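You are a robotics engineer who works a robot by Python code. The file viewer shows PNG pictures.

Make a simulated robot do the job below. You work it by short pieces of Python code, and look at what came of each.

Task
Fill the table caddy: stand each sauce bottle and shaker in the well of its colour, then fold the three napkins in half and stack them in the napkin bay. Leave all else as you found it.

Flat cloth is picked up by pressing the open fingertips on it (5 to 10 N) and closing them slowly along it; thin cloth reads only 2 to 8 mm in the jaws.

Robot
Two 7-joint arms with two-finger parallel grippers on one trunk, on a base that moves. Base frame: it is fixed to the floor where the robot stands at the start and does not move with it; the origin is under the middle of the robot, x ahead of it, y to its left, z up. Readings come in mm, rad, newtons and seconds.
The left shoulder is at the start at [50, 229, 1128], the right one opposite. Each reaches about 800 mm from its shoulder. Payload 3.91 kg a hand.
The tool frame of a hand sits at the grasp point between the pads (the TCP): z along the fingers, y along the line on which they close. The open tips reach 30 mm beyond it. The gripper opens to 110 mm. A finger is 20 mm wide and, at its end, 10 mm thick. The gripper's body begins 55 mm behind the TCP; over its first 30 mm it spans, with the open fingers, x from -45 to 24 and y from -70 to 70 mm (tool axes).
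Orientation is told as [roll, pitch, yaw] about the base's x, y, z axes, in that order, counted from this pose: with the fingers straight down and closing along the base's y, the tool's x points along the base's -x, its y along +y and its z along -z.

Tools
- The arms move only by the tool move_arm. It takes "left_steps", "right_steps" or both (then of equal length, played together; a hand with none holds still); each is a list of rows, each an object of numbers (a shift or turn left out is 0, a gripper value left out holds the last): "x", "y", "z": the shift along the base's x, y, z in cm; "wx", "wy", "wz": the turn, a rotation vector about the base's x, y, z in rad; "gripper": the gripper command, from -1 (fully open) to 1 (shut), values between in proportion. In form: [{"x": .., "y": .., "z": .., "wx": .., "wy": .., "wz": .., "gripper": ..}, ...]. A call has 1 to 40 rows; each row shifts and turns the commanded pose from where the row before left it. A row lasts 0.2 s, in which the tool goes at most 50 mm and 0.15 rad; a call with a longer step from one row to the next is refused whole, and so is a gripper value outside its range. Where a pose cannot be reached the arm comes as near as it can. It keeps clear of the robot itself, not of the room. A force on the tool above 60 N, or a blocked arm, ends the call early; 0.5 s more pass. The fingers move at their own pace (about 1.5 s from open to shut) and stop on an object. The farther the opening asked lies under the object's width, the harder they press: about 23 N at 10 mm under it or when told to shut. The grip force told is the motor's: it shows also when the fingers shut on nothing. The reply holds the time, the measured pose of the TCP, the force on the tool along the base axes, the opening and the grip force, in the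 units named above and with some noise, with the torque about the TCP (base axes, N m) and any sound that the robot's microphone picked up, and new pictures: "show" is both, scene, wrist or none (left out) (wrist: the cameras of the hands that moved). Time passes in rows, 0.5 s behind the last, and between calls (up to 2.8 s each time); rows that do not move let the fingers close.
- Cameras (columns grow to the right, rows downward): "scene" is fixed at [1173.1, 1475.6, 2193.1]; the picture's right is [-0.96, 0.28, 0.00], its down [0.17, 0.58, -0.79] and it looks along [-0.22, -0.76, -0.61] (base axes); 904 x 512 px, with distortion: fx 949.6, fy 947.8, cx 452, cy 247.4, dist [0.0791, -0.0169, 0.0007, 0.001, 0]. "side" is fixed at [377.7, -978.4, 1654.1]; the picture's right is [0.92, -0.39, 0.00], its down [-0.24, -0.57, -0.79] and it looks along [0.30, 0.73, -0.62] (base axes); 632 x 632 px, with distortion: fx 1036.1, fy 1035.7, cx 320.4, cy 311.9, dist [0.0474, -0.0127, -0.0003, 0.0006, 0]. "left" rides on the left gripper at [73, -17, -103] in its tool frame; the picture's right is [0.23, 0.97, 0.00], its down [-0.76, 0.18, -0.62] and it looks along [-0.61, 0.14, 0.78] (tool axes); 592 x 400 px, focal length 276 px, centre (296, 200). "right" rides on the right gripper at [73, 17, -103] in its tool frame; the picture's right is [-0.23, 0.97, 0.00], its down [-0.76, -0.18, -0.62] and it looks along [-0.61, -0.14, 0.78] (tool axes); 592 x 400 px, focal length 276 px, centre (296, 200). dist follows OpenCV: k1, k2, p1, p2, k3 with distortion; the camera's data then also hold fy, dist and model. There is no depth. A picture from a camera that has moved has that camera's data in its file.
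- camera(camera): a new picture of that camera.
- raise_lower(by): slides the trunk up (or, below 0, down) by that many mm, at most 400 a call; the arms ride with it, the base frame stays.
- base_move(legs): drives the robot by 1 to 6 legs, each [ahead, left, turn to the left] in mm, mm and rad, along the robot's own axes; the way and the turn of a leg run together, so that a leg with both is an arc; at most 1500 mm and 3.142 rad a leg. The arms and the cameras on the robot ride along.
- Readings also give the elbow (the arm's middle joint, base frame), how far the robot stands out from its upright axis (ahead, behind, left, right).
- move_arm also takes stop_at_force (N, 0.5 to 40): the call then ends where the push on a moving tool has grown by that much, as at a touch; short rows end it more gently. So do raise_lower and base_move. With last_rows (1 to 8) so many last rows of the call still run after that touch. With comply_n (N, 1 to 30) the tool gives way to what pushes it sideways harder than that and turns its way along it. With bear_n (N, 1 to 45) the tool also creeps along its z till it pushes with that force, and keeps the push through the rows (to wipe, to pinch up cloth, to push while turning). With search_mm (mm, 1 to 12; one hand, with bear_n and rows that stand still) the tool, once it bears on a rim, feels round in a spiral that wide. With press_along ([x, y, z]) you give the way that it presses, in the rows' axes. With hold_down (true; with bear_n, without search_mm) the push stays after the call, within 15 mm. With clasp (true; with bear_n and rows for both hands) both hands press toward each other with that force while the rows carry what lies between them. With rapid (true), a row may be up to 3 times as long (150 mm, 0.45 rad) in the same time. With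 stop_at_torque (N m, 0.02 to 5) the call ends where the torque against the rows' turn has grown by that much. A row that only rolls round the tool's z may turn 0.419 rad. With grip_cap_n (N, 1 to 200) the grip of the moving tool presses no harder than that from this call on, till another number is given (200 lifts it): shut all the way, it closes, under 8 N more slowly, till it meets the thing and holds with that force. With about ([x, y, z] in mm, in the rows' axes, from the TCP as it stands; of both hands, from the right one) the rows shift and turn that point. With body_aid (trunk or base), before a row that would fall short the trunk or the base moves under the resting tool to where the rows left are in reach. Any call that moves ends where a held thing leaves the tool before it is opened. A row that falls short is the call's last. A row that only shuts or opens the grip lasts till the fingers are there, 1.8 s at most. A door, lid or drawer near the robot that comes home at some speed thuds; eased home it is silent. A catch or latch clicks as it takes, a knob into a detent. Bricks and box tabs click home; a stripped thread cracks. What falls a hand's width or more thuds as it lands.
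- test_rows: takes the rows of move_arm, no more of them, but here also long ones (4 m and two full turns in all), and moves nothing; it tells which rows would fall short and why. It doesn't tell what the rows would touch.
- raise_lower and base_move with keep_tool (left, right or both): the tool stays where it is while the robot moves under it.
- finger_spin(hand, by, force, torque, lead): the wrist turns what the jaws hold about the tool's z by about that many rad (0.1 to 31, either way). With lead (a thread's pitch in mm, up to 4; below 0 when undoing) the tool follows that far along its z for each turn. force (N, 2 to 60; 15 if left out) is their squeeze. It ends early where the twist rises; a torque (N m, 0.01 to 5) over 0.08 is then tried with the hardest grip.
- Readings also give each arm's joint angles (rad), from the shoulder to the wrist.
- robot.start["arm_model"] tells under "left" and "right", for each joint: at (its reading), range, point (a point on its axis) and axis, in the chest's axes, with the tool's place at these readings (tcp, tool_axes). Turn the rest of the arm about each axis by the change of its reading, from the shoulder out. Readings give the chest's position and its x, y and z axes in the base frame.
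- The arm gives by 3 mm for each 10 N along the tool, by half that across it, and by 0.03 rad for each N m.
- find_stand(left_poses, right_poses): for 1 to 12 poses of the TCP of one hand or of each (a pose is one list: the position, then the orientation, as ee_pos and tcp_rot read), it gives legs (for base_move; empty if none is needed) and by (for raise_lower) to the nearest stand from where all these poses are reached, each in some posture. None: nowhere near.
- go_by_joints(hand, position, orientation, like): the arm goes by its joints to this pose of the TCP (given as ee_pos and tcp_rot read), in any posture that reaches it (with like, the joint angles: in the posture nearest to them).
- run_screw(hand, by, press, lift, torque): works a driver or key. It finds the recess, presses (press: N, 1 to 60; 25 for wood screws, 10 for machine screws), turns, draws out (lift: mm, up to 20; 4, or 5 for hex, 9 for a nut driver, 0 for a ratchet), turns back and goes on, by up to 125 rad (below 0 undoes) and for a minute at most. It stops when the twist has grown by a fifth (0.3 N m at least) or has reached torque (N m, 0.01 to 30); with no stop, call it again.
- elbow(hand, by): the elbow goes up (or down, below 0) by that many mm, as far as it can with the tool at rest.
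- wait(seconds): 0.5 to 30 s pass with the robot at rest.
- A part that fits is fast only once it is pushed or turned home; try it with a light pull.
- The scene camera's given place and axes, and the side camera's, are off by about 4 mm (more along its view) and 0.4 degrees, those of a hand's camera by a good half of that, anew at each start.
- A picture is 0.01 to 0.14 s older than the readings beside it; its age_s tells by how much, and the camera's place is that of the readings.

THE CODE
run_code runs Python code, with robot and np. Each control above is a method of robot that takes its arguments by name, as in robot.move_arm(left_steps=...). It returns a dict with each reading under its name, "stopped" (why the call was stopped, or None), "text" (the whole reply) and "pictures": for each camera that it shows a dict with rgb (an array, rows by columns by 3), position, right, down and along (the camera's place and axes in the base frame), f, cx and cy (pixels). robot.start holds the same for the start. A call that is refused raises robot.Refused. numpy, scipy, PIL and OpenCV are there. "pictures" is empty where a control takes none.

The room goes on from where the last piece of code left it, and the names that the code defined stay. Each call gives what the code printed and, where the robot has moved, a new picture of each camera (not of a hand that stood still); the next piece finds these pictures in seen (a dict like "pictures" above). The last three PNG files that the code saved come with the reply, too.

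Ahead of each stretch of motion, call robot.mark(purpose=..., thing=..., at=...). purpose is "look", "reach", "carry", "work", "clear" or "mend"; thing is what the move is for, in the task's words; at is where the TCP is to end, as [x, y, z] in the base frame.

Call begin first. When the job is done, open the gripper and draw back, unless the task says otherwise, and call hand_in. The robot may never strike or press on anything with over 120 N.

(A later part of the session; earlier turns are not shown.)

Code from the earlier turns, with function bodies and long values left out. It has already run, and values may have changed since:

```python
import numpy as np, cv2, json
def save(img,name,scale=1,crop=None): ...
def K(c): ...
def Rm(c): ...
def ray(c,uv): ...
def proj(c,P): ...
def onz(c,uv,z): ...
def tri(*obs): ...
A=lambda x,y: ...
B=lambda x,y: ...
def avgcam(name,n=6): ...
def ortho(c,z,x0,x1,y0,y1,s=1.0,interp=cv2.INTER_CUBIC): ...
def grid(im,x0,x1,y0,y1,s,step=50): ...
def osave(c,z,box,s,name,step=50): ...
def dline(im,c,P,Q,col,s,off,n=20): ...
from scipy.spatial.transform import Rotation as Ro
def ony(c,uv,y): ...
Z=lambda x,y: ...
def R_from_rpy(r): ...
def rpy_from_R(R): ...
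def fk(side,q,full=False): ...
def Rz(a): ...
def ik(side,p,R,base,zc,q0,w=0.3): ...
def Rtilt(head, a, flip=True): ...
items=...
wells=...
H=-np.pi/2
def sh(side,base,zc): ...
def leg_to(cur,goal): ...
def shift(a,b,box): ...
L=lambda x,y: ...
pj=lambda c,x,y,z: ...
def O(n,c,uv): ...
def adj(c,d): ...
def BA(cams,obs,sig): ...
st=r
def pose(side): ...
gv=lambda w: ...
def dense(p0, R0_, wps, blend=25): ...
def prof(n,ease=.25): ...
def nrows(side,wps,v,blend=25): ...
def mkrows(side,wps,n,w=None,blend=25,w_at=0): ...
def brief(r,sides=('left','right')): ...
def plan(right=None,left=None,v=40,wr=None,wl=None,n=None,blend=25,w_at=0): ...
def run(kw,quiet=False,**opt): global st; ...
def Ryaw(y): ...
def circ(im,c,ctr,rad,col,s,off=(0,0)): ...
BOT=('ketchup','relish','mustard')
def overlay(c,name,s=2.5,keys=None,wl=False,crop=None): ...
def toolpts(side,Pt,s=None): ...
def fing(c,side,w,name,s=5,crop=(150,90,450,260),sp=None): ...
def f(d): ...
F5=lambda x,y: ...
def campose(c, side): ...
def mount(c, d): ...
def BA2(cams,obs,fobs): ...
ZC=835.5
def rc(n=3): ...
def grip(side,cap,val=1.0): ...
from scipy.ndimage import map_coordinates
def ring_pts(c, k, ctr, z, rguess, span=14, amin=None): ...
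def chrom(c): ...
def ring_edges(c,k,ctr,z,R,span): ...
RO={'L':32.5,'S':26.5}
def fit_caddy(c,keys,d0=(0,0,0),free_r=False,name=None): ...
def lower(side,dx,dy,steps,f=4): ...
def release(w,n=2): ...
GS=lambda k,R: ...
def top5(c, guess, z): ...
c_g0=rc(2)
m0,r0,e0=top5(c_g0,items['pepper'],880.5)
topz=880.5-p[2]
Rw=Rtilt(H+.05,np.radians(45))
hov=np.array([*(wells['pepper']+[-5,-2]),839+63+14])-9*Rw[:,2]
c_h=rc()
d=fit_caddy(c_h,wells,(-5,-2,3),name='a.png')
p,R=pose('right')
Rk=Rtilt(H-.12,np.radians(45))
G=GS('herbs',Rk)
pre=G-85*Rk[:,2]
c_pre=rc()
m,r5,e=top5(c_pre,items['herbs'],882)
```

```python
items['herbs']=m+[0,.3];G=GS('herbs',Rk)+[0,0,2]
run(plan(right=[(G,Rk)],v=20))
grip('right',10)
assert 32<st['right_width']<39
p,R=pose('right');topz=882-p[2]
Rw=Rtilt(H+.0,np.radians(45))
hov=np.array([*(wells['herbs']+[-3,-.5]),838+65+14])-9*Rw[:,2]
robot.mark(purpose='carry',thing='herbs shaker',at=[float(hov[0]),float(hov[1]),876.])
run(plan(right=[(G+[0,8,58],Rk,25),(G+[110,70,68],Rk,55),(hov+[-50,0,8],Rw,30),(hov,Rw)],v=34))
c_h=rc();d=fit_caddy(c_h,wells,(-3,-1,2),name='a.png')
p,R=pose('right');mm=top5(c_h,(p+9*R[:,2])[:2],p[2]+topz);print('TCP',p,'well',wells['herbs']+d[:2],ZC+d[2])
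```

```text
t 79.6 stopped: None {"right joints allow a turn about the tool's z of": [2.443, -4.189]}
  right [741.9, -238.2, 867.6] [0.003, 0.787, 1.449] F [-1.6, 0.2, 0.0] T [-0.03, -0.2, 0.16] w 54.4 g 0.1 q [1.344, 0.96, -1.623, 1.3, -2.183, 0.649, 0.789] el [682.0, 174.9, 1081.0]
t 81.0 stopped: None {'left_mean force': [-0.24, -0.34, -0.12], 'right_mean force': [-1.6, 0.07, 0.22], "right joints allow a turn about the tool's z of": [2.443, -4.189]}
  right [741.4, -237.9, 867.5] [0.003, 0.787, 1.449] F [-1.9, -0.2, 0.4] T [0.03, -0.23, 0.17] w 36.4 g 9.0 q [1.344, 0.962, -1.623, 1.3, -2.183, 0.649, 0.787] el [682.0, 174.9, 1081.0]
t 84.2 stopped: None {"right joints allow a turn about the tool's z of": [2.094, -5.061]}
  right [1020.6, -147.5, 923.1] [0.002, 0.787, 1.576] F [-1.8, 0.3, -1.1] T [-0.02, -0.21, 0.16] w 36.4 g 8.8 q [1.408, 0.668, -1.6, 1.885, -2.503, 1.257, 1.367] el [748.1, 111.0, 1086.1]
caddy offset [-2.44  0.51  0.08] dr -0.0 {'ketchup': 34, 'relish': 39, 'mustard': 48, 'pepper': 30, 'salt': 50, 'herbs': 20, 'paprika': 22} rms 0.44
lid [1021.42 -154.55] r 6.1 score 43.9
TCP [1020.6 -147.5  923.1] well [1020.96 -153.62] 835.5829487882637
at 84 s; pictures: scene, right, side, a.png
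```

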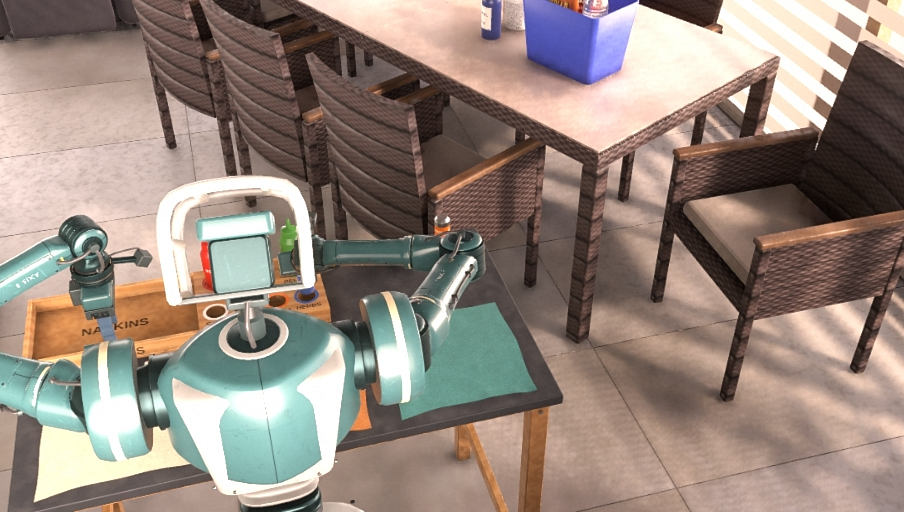

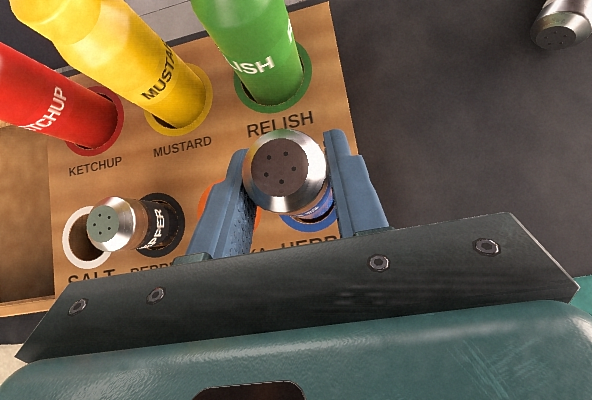

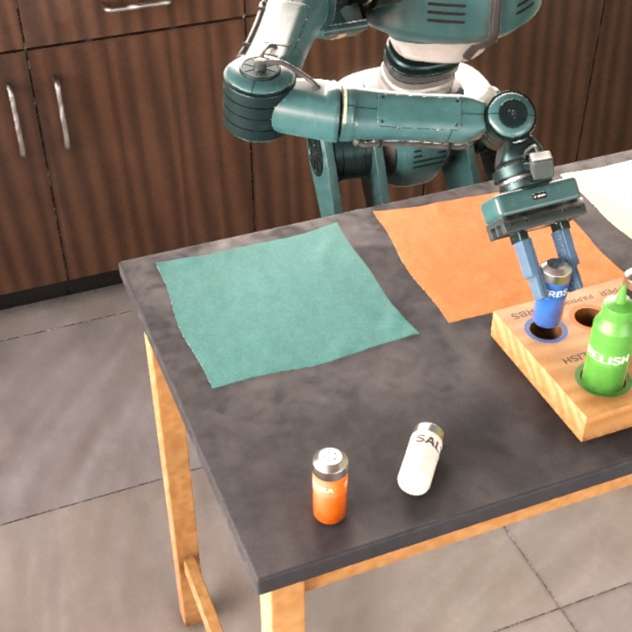

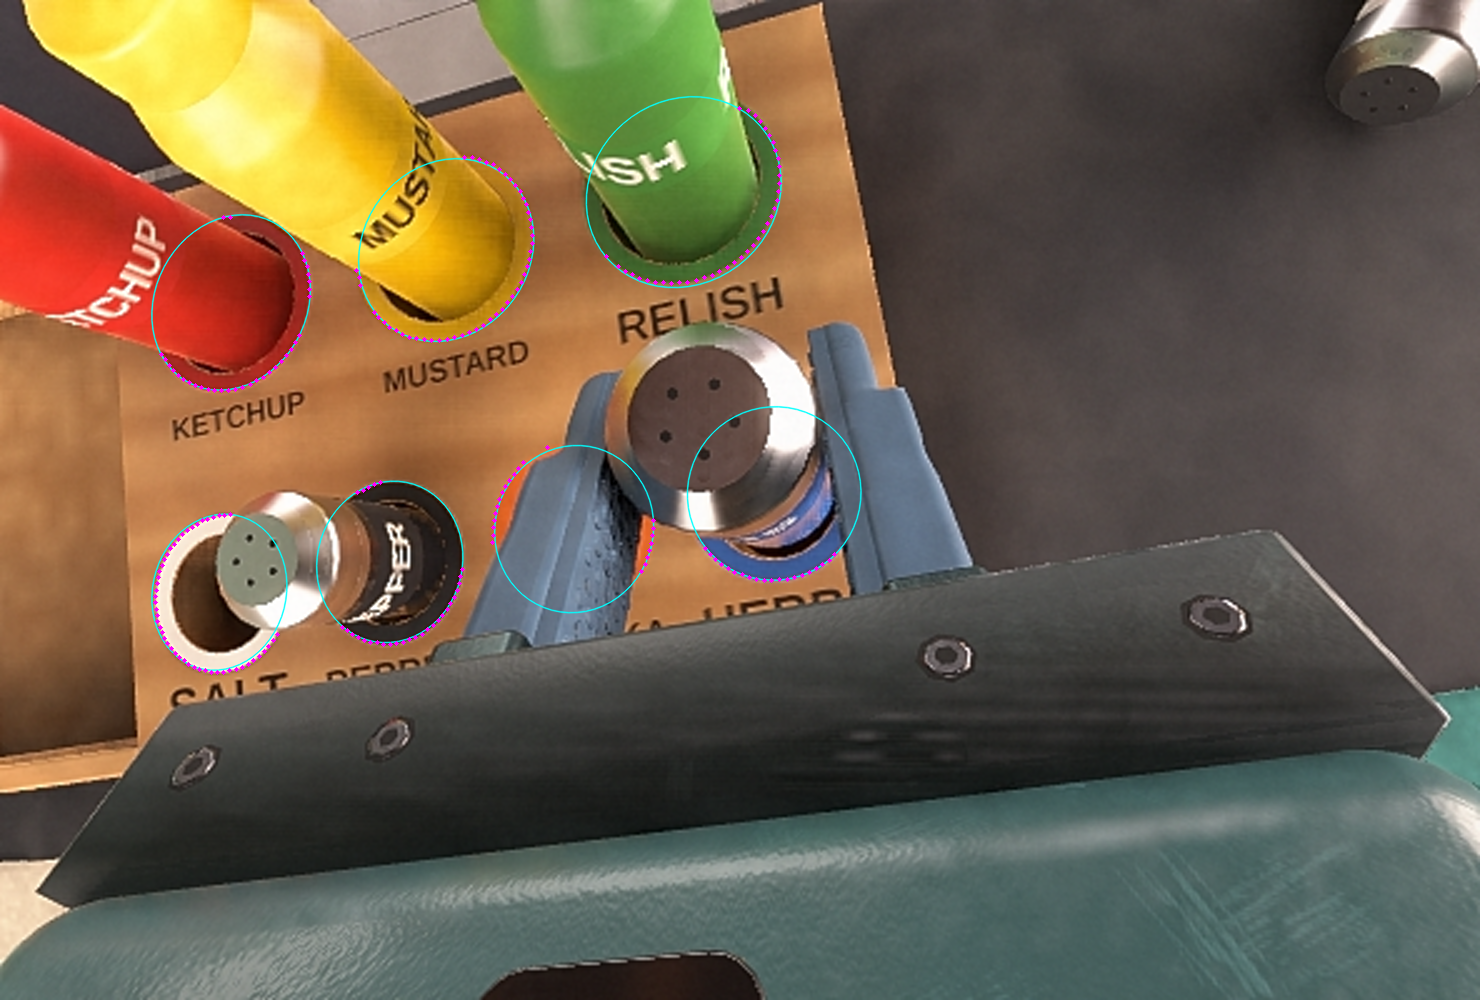

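```python
lower('right',-.4,.7,[3]*6+[5]*4+[2.5]*7,f=3.5)
p,R=pose('right')
assert st['stopped'] and p[2]<881
robot.mark(purpose='clear',thing='herbs shaker',at=[float(t) for t in p-70*R[:,2]])
release(54)
del items['herbs']
Rk=Rtilt(H-.25,np.radians(45));G=GS('paprika',Rk)+[0,0,2];pre=G-85*Rk[:,2]
robot.mark(purpose='reach',thing='paprika shaker',at=[float(t) for t in G])
run(plan(right=[(p-85*R[:,2],R,25),((790,-160,945),Rk,60),(pre,Rk)],v=34))
c_pre=rc();overlay(c_pre,'a.png',wl=True);
m,r5,e=top5(c_pre,items['paprika'],882.5)
print(robot.test_rows(**plan(right=[(G,Rk)],v=20))['text'])
```

```text
t 88.1 stopped: stopped in row 17 (right hand): the force on the tool changed by as much as was asked; the commanded pose now lies on the row's line, as far along as the tool got {"right joints allow a turn about the tool's z of": [2.094, -5.061], 'stopped in row 17 (right hand)': "the force on the tool changed by as much as was asked; the commanded pose now lies on the row's line, as far along as the tool got"}
  right [1020.4, -147.4, 876.0] [0.002, 0.787, 1.578] F [-1.7, 0.1, 0.9] T [0.03, -0.2, 0.14] w 36.4 g 9.3 q [1.312, 0.653, -1.63, 1.838, -2.615, 1.196, 1.407] el [750.9, 112.9, 1060.1]
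t 92.4 stopped: None {"right joints allow a turn about the tool's z of": [2.443, -4.014]}
  right [687.8, -228.2, 927.8] [-0.004, 0.779, 1.315] F [-1.2, 0.1, 0.2] T [-0.01, -0.17, 0.11] w 53.6 g 0.1 q [1.408, 1.049, -1.534, 1.312, -2.114, 0.799, 0.733] el [666.0, 193.8, 1099.9]
lid [ 670.7  -293.12] r 5.98 score 61.6
every row is in reach
at 92 s; pictures: scene, right, side, a.png
```

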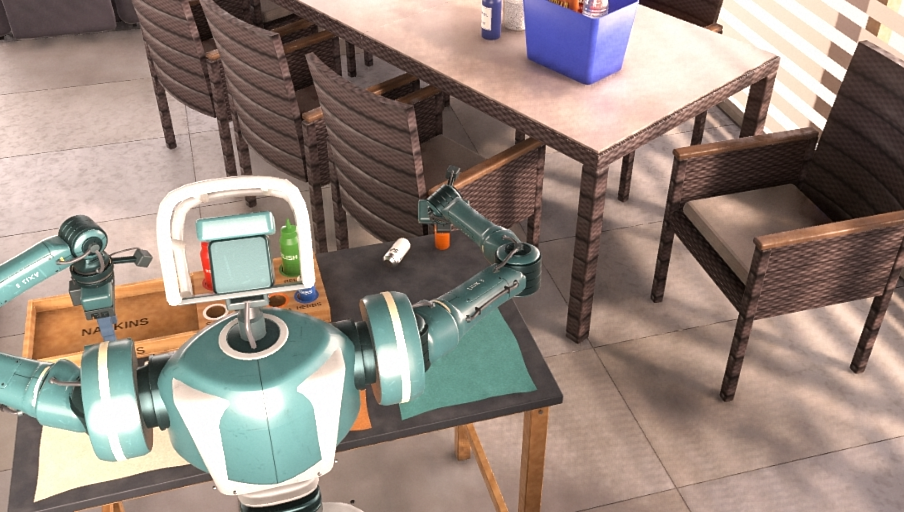

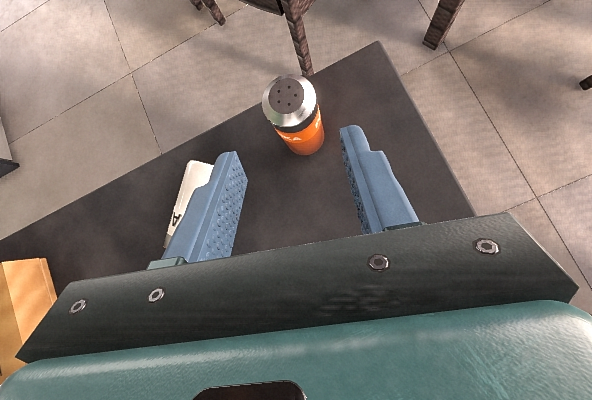

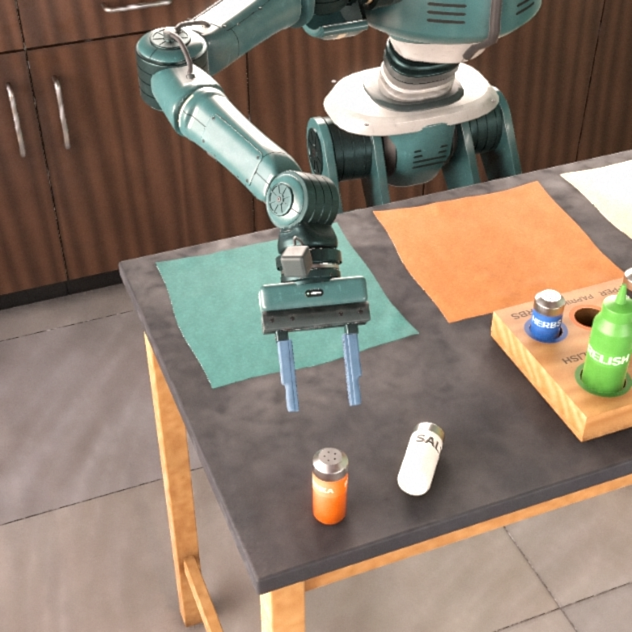

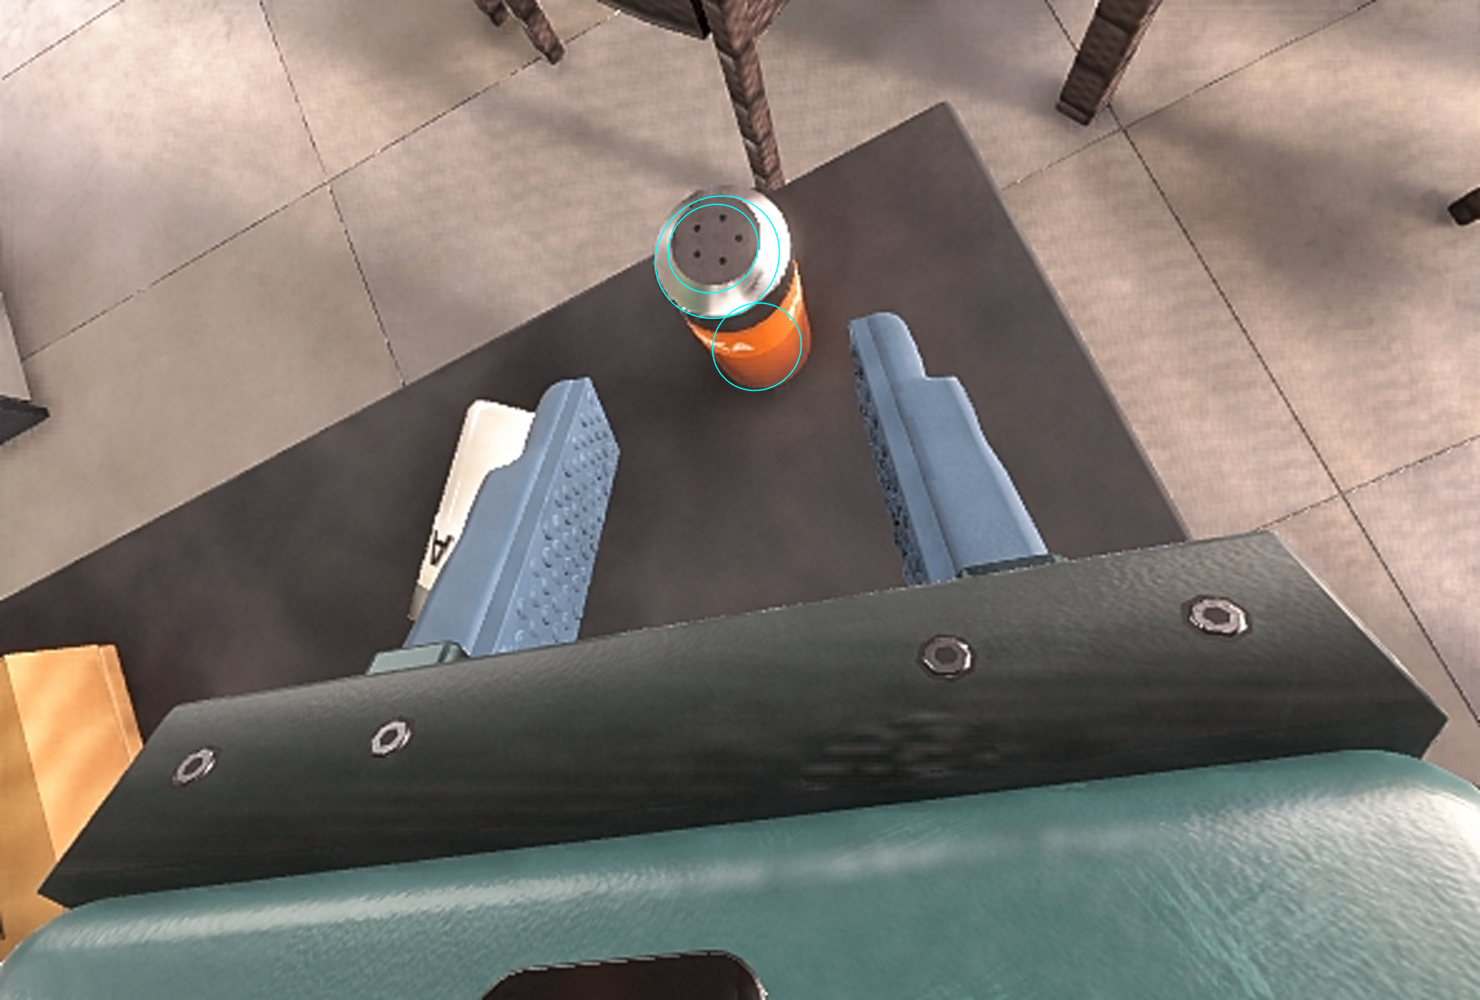

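```python
items['paprika']=m+[0,.3];G=GS('paprika',Rk)+[0,0,2]
run(plan(right=[(G,Rk)],v=20))
grip('right',10)
assert 32<st['right_width']<39
p,R=pose('right');topz=882.5-p[2]
Rw=Rtilt(H+.0,np.radians(45))
hov=np.array([*(wells['paprika']+[-3.3,-.3]),838+65+14])-9*Rw[:,2]
robot.mark(purpose='carry',thing='paprika shaker',at=[float(hov[0]),float(hov[1]),876.])
run(plan(right=[(G+[0,10,45],Rk,25),((900,-90,938),Rtilt(H-.1,np.radians(45)),70),((hov[0],-80,934),Rw,34),(hov,Rw)],v=36))
c_h=rc();d=fit_caddy(c_h,wells,(-3,-1,2),name='a.png')
p,R=pose('right');mm=top5(c_h,(p+9*R[:,2])[:2],p[2]+topz);print('TCP',p,'well',wells['paprika']+d[:2],ZC+d[2])
```

```text
t 94.0 stopped: None {"right joints allow a turn about the tool's z of": [2.618, -3.491]}
  right [672.6, -285.9, 867.8] [0.0, 0.787, 1.318] F [-1.2, 0.3, 0.2] T [-0.02, -0.18, 0.14] w 53.6 g 0.1 q [1.309, 0.784, -1.513, 0.822, -1.962, 0.611, 0.48] el [720.0, 136.9, 1068.0]
t 95.3 stopped: None {'left_mean force': [-0.01, -0.18, 0.36], 'right_mean force': [-1.34, 0.16, 0.14], "right joints allow a turn about the tool's z of": [2.618, -3.491]}
  right [672.5, -285.9, 867.7] [0.0, 0.789, 1.319] F [-1.2, 0.3, 0.5] T [0.0, -0.16, 0.1] w 36.4 g 9.3 q [1.309, 0.784, -1.513, 0.822, -1.963, 0.611, 0.482] el [720.0, 136.9, 1068.0]
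t 100.0 stopped: None {"right joints allow a turn about the tool's z of": [1.92, -5.061]}
  right [1085.6, -149.0, 923.2] [-0.003, 0.787, 1.571] F [-1.7, 0.1, -1.0] T [-0.02, -0.21, 0.16] w 36.4 g 9.2 q [1.388, 0.471, -1.578, 1.791, -2.527, 1.347, 1.422] el [801.1, 82.0, 1076.0]
caddy offset [-2.76 -0.3   1.03] dr -0.0 {'ketchup': 42, 'relish': 14, 'mustard': 19, 'pepper': 13, 'salt': 60, 'herbs': 21, 'paprika': 22} rms 0.35
lid [1086.67 -157.2 ] r 6.11 score 44.9
TCP [1085.6 -149.   923.2] well [1085.84 -154.61] 836.5315260900901
at 100 s; pictures: scene, right, side, a.png
```

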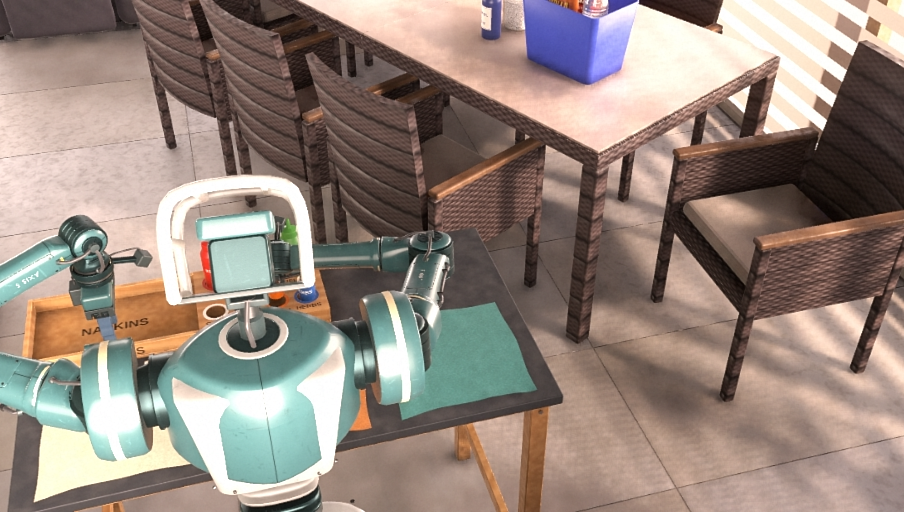

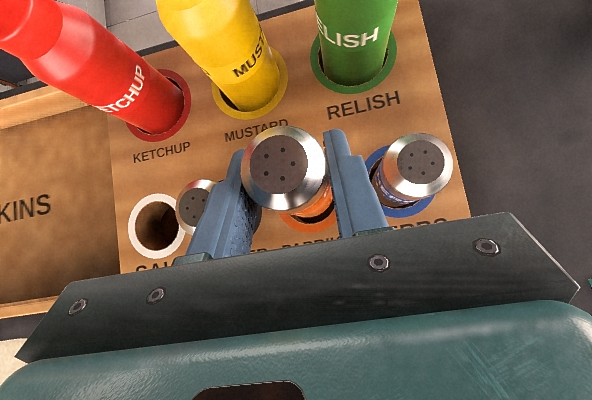

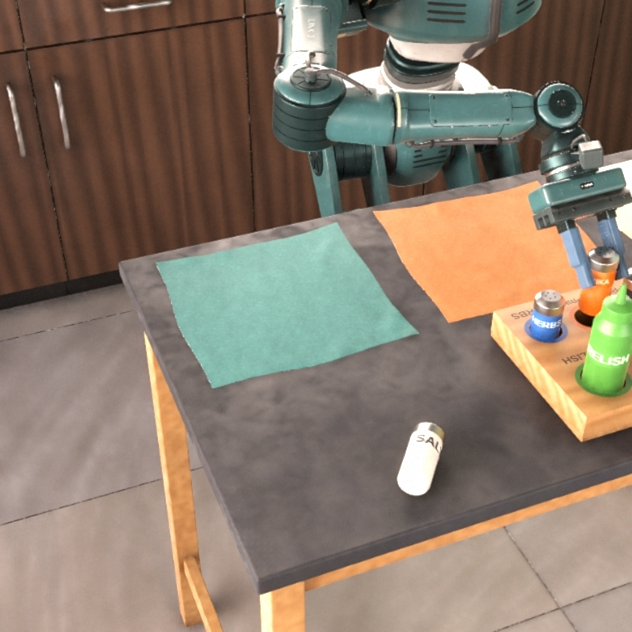

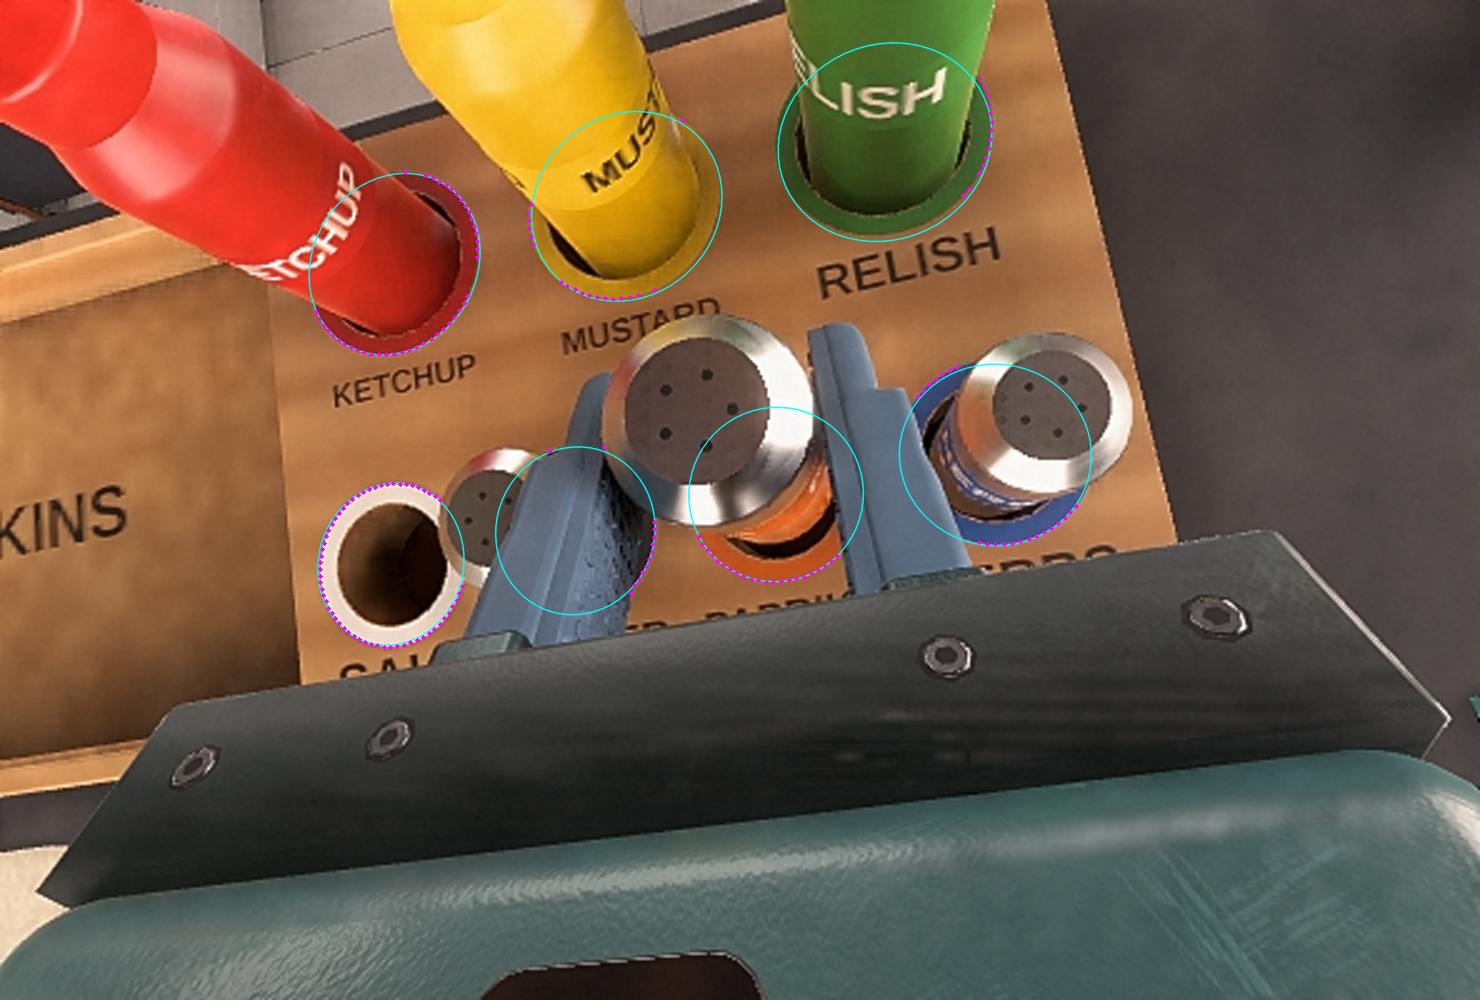

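```python
lower('right',-.7,2.3,[3]*6+[5]*4+[2.5]*7,f=3.5)
p,R=pose('right')
assert st['stopped'] and p[2]<881
robot.mark(purpose='clear',thing='paprika shaker',at=[float(t) for t in p-70*R[:,2]])
release(49)
del items['paprika']
ua=np.radians(50.3);u=np.array([np.cos(ua),np.sin(ua),0]);top=np.array([816.,-243,817])
Rk=Rtilt(ua-np.pi,np.radians(45));G=top-20*u-20*Rk[:,2];pre=G-75*Rk[:,2]
robot.mark(purpose='mend',thing='salt shaker',at=[float(t) for t in G])
kw=plan(right=[(p-85*R[:,2],R,25),((930,-110,945),Rtilt(H-.4,np.radians(45)),50),(pre,Rk)],v=32,wr=58,w_at=5)
print(pre,robot.test_rows(**kw)['text'])
run(kw)
c_pre=rc();save(c_pre['rgb'],'a.png',2.5);osave(c_pre,817,(720,860,-340,-200),8,'b.png',10);
```

```text
t 103.9 stopped: stopped in row 17 (right hand): the force on the tool changed by as much as was asked; the commanded pose now lies on the row's line, as far along as the tool got {"right joints allow a turn about the tool's z of": [1.92, -5.236], 'stopped in row 17 (right hand)': "the force on the tool changed by as much as was asked; the commanded pose now lies on the row's line, as far along as the tool got"}
  right [1085.5, -146.1, 874.6] [-0.003, 0.787, 1.571] F [-1.8, 0.2, 0.4] T [-0.01, -0.19, 0.15] w 36.4 g 9.2 q [1.297, 0.463, -1.618, 1.754, -2.634, 1.29, 1.463] el [803.0, 87.0, 1050.1]
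[ 846.13 -206.7   884.18] every row is in reach
t 107.9 stopped: None {"right joints allow a turn about the tool's z of": [1.571, -4.887]}
  right [844.8, -206.8, 883.9] [0.004, 0.784, 0.878] F [-0.4, 0.4, -0.1] T [-0.08, -0.06, 0.07] w 58.3 g 0.0 q [1.311, 0.703, -1.529, 1.48, -2.552, 1.398, 1.597] el [739.0, 122.1, 1065.0]
at 108 s; pictures: scene, right, side, a.png, b.png
```

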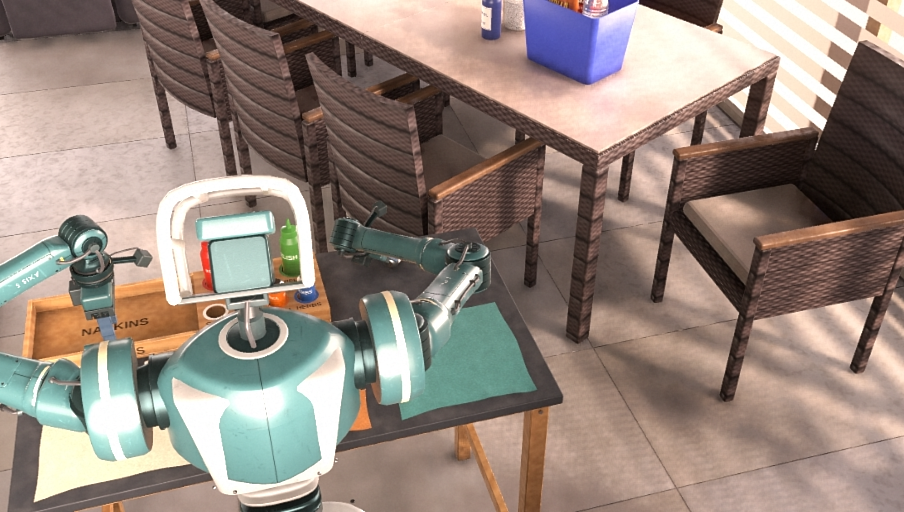

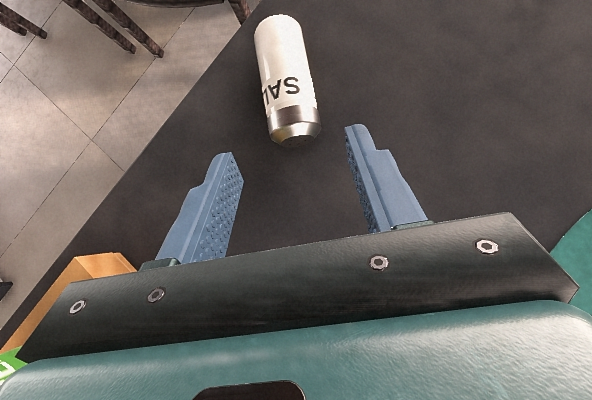

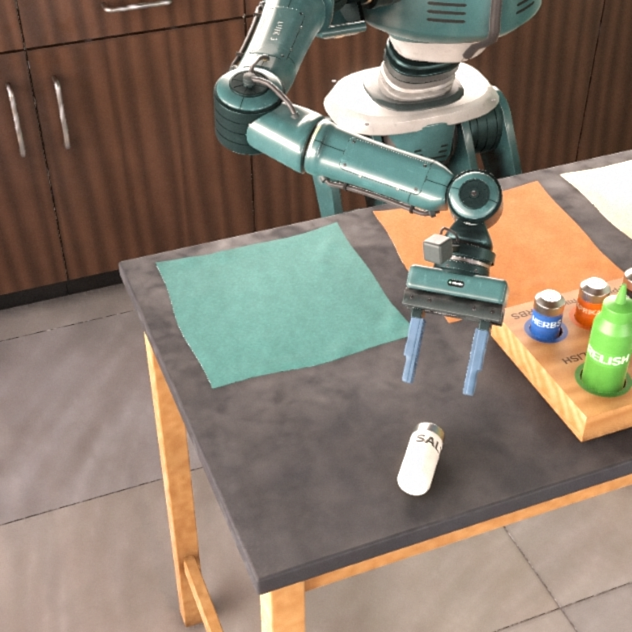

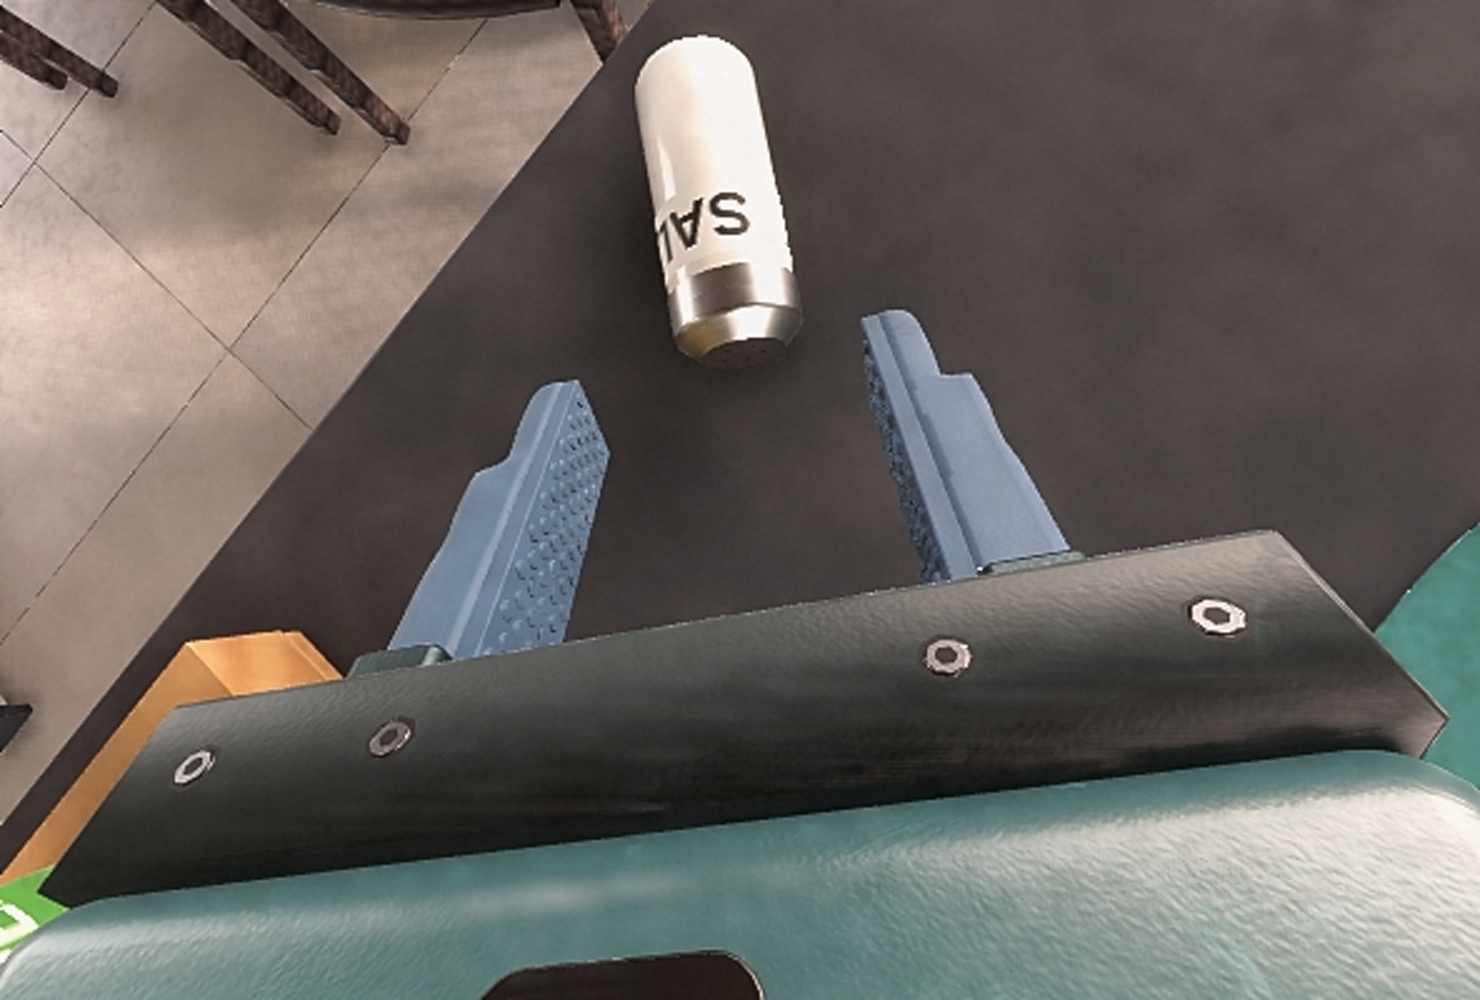

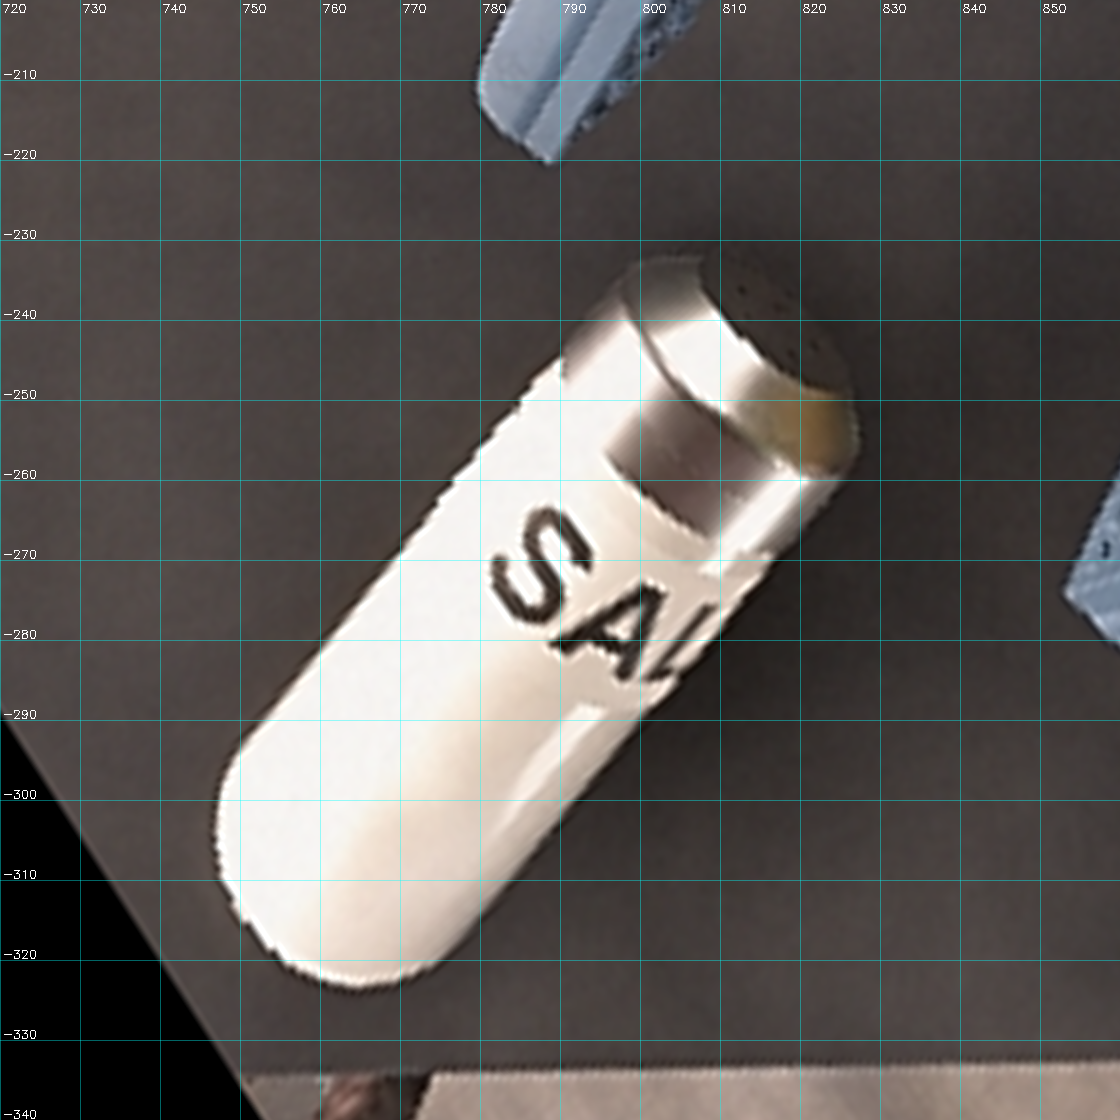

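```python
gp=np.array([803.6,-256.3,817.5]);G=gp-20*Rk[:,2]
run(plan(right=[(G,Rk)],n=9,wr=54),stop_at_force=5)
c_g0=rc(2)
grip('right',15)
c_g1=rc(2);save(c_g1['rgb'],'a.png',2.5)
Rw=Rtilt(H+.15,np.radians(45),flip=False)
hov=np.array([*(wells['salt']+[-3,-1.5]),839+63+16])-20*Rw[:,2]
Rm1=Rtilt(H-.3,np.radians(45))@Rz(-np.pi/2)
p,R=pose('right')
wps=[(p+[0,0,50],Rk,30),((930,-70,950),Rm1,80),((hov[0]-30,-60,hov[2]+15),Rw,40),(hov,Rw)]
kw=plan(right=wps,v=39);print(len(kw['right_steps']),robot.test_rows(**kw)['text'])
```

```text
t 111.3 stopped: None {"right joints allow a turn about the tool's z of": [1.571, -4.887]}
  right [813.3, -245.0, 832.0] [0.007, 0.786, 0.883] F [-0.9, 0.4, 0.0] T [-0.06, -0.11, 0.1] w 54.4 g 0.2 q [1.241, 0.62, -1.539, 1.183, -2.58, 1.182, 1.529] el [760.2, 112.9, 1044.0]
t 112.5 stopped: None {'left_mean force': [-0.31, -0.44, 0.37], 'right_mean force': [-0.6, 0.33, 0.06], "right joints allow a turn about the tool's z of": [1.571, -4.887]}
  right [813.0, -244.9, 832.1] [-0.005, 0.782, 0.874] F [-0.7, 0.2, 0.0] T [-0.03, -0.11, 0.09] w 36.0 g 13.2 q [1.239, 0.625, -1.534, 1.187, -2.576, 1.176, 1.531] el [759.0, 113.9, 1044.1]
38 every row is in reach
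at 112 s; pictures: scene, right, side, a.png
```

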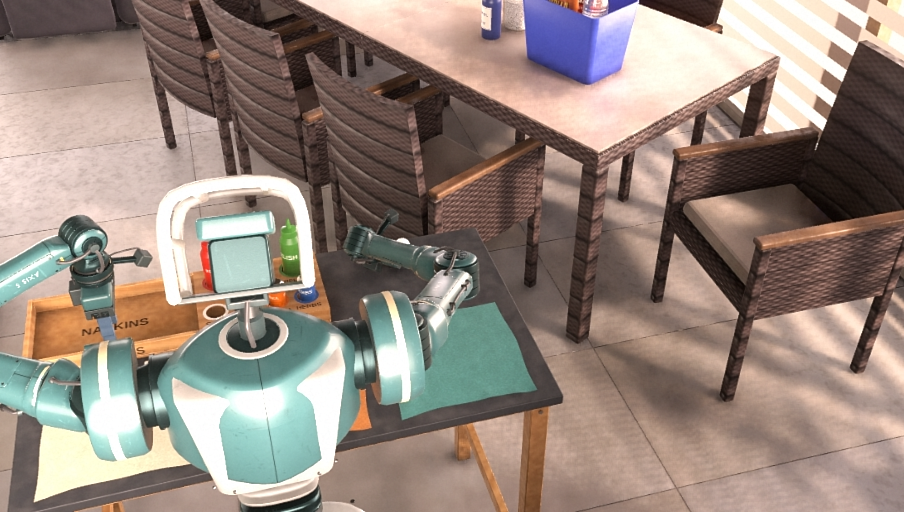

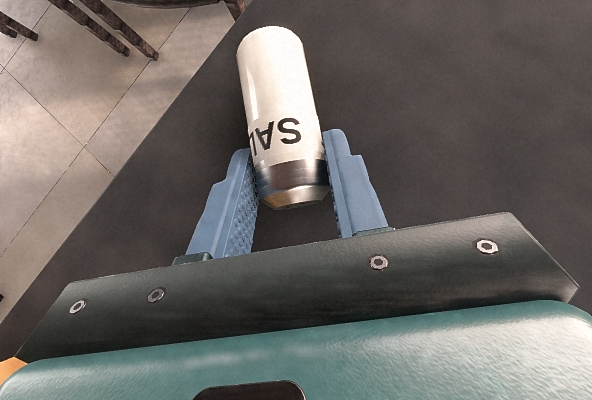

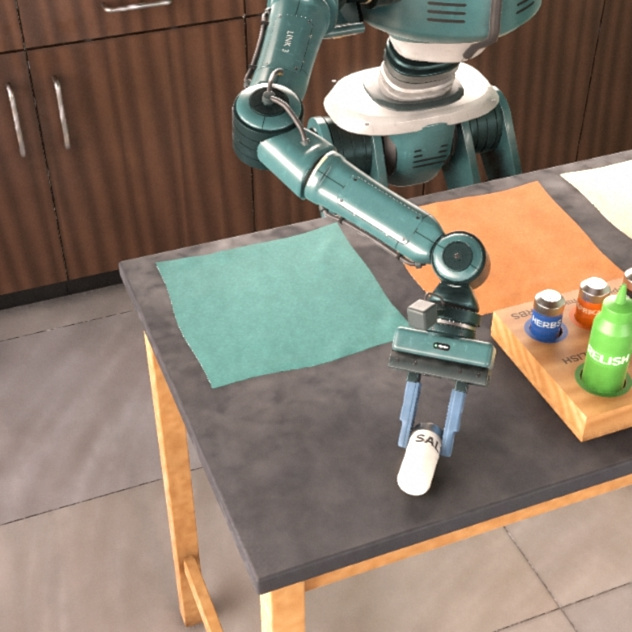

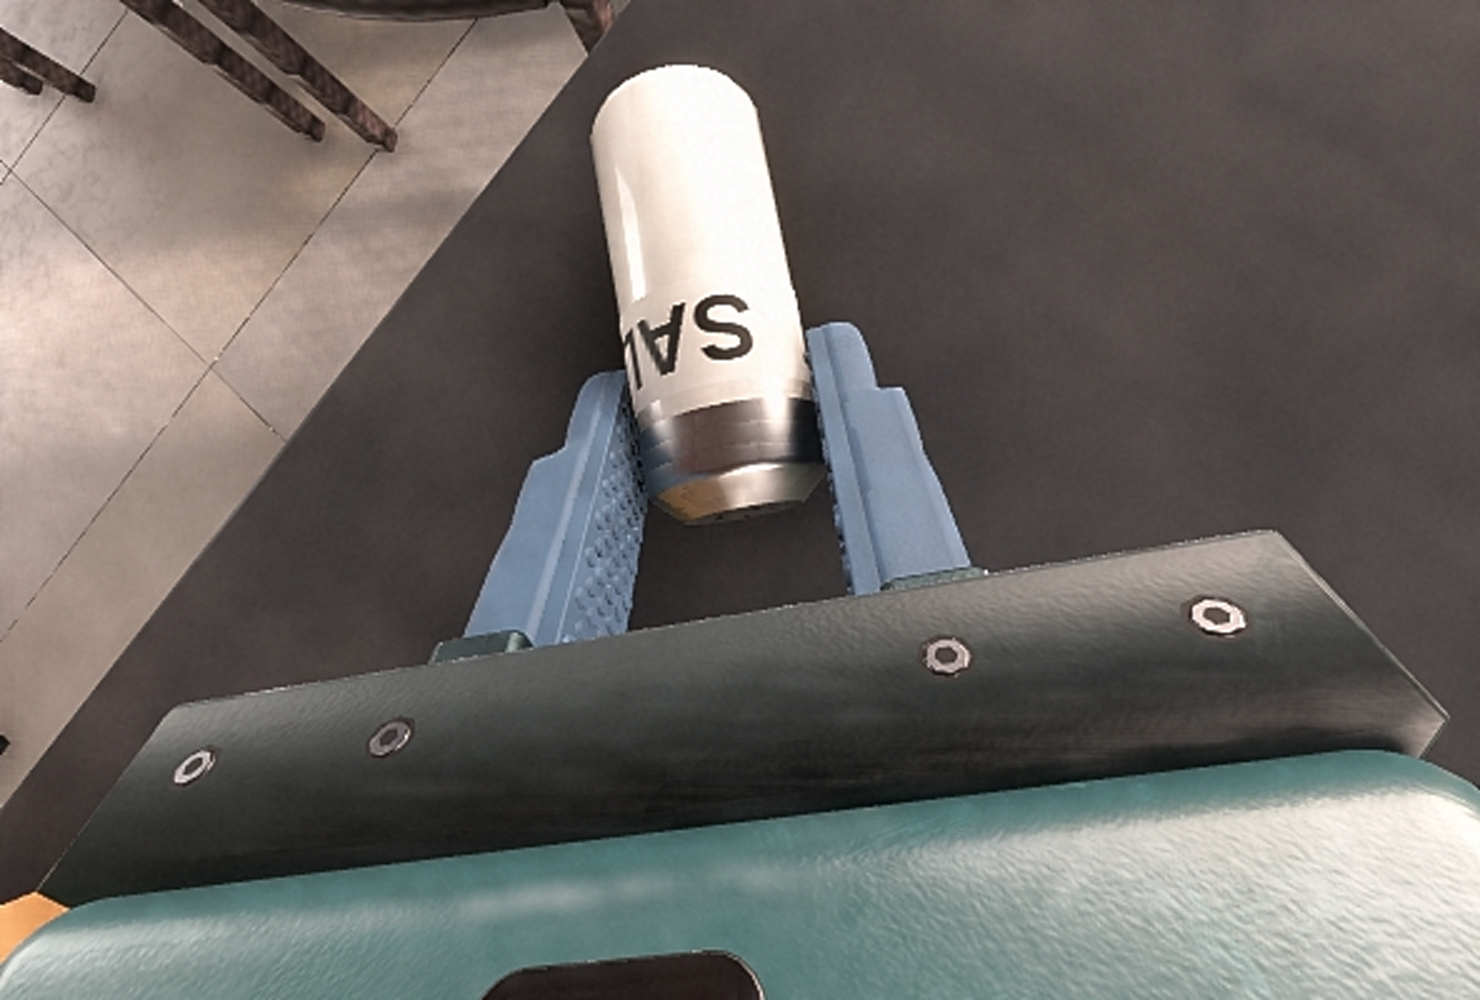

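```python
def boxpts(x,y,z,n=5): return np.array(np.meshgrid(np.linspace(*x,n),np.linspace(*y,n),np.linspace(*z,n))).reshape(3,-1).T
def handpts(side,w):
    cy=17 if side=='right' else -17
    return np.vstack([boxpts((-10,10),(w/2,w/2+10),(8,30),3),boxpts((-10,10),(-w/2-10,-w/2),(8,30),3),boxpts((-11,11),(w/2,w/2+16),(-55,8),4),boxpts((-11,11),(-w/2-16,-w/2),(-55,8),4),
      boxpts((-45,24),(-70,70),(-85,-55),7),boxpts((-45,35),(-62,62),(-115,-85),5),boxpts((55,95),(cy-22,cy+22),(-130,-90),4),boxpts((-40,40),(-40,40),(-225,-115),5)])
def traj(side,rows):
    p,R=pose(side);out=[(p,R)]
    for r_ in rows:
        p=p+10*np.array([r_.get(k,0) for k in 'xyz']);R=Ro.from_rotvec([r_.get(k,0) for k in('wx','wy','wz')]).as_matrix()@R;out.append((p,R))
    return out
def clearance(side,rows,pts,skip=()):
    res={}
    for i,(p,R) in enumerate(traj(side,rows)):
        Q=p+pts@R.T
        for k,w in wells.items():
            if k in skip: continue
            rad,h=(25,978) if k in BOT else (19,892)
            dd=np.hypot(np.maximum(np.linalg.norm(Q[:,:2]-(w+[-3,-1]),axis=1)-rad,0),np.maximum(Q[:,2]-h,0)).min()
            if dd<res.get(k,(1e9,))[0]:res[k]=(round(float(dd)),i)
    return res
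an=np.linspace(0,2*np.pi,12,endpoint=False);ut=np.array([-.707,0,-.707]);vt=np.array([.707,0,-.707])
shk=np.array([np.array([0,0,20])+ut*t+18*(np.cos(a)*vt+np.sin(a)*np.array([0,1,0])) for t in(-63,-40,-10,20) for a in an])
pts_=np.vstack([handpts('right',36),shk])
wps=[(p+[0,0,45],Rk,30),((910,-60,960),Rm1,80),((hov[0]-25,-55,hov[2]+20),Rw,40),(hov,Rw)]
kw=plan(right=wps,n=38);cl_=clearance('right',kw['right_steps'],pts_,('salt',));print(cl_,max(np.linalg.norm([r_['wx'],r_['wy'],r_['wz']]) for r_ in kw['right_steps']))
assert min(v[0] for v in cl_.values())>=15 and 'every row' in robot.test_rows(**kw)['text']
robot.mark(purpose='carry',thing='salt shaker',at=[float(hov[0]),float(hov[1]),884.])
run(kw)
c_h=rc();d=fit_caddy(c_h,wells,(-3,-1,3),name='a.png')
save(c_h['rgb'][::-1,::-1],'b.png',4,(150,130,450,400))
```

```text
{'ketchup': (61, 38), 'relish': (90, 3), 'mustard': (86, 38), 'pepper': (21, 37), 'herbs': (24, 22), 'paprika': (32, 25)} 0.1370408328228487
t 120.6 stopped: None {"right joints allow a turn about the tool's z of": [5.061, -1.92]}
  right [1213.3, -142.3, 931.1] [0.003, -0.784, -1.421] F [-1.6, 0.1, -0.7] T [0.03, -0.2, 0.15] w 36.0 g 13.7 q [1.819, 0.035, -2.061, 1.573, -2.192, 1.019, -1.438] el [930.1, 57.1, 1195.9]
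caddy offset [-6.16 -1.8   3.1 ] dr 0.0 {'ketchup': 1, 'relish': 1, 'mustard': 4, 'pepper': 44, 'salt': 32, 'paprika': 27} rms 0.32
at 121 s; pictures: scene, right, side, a.png, b.png
```

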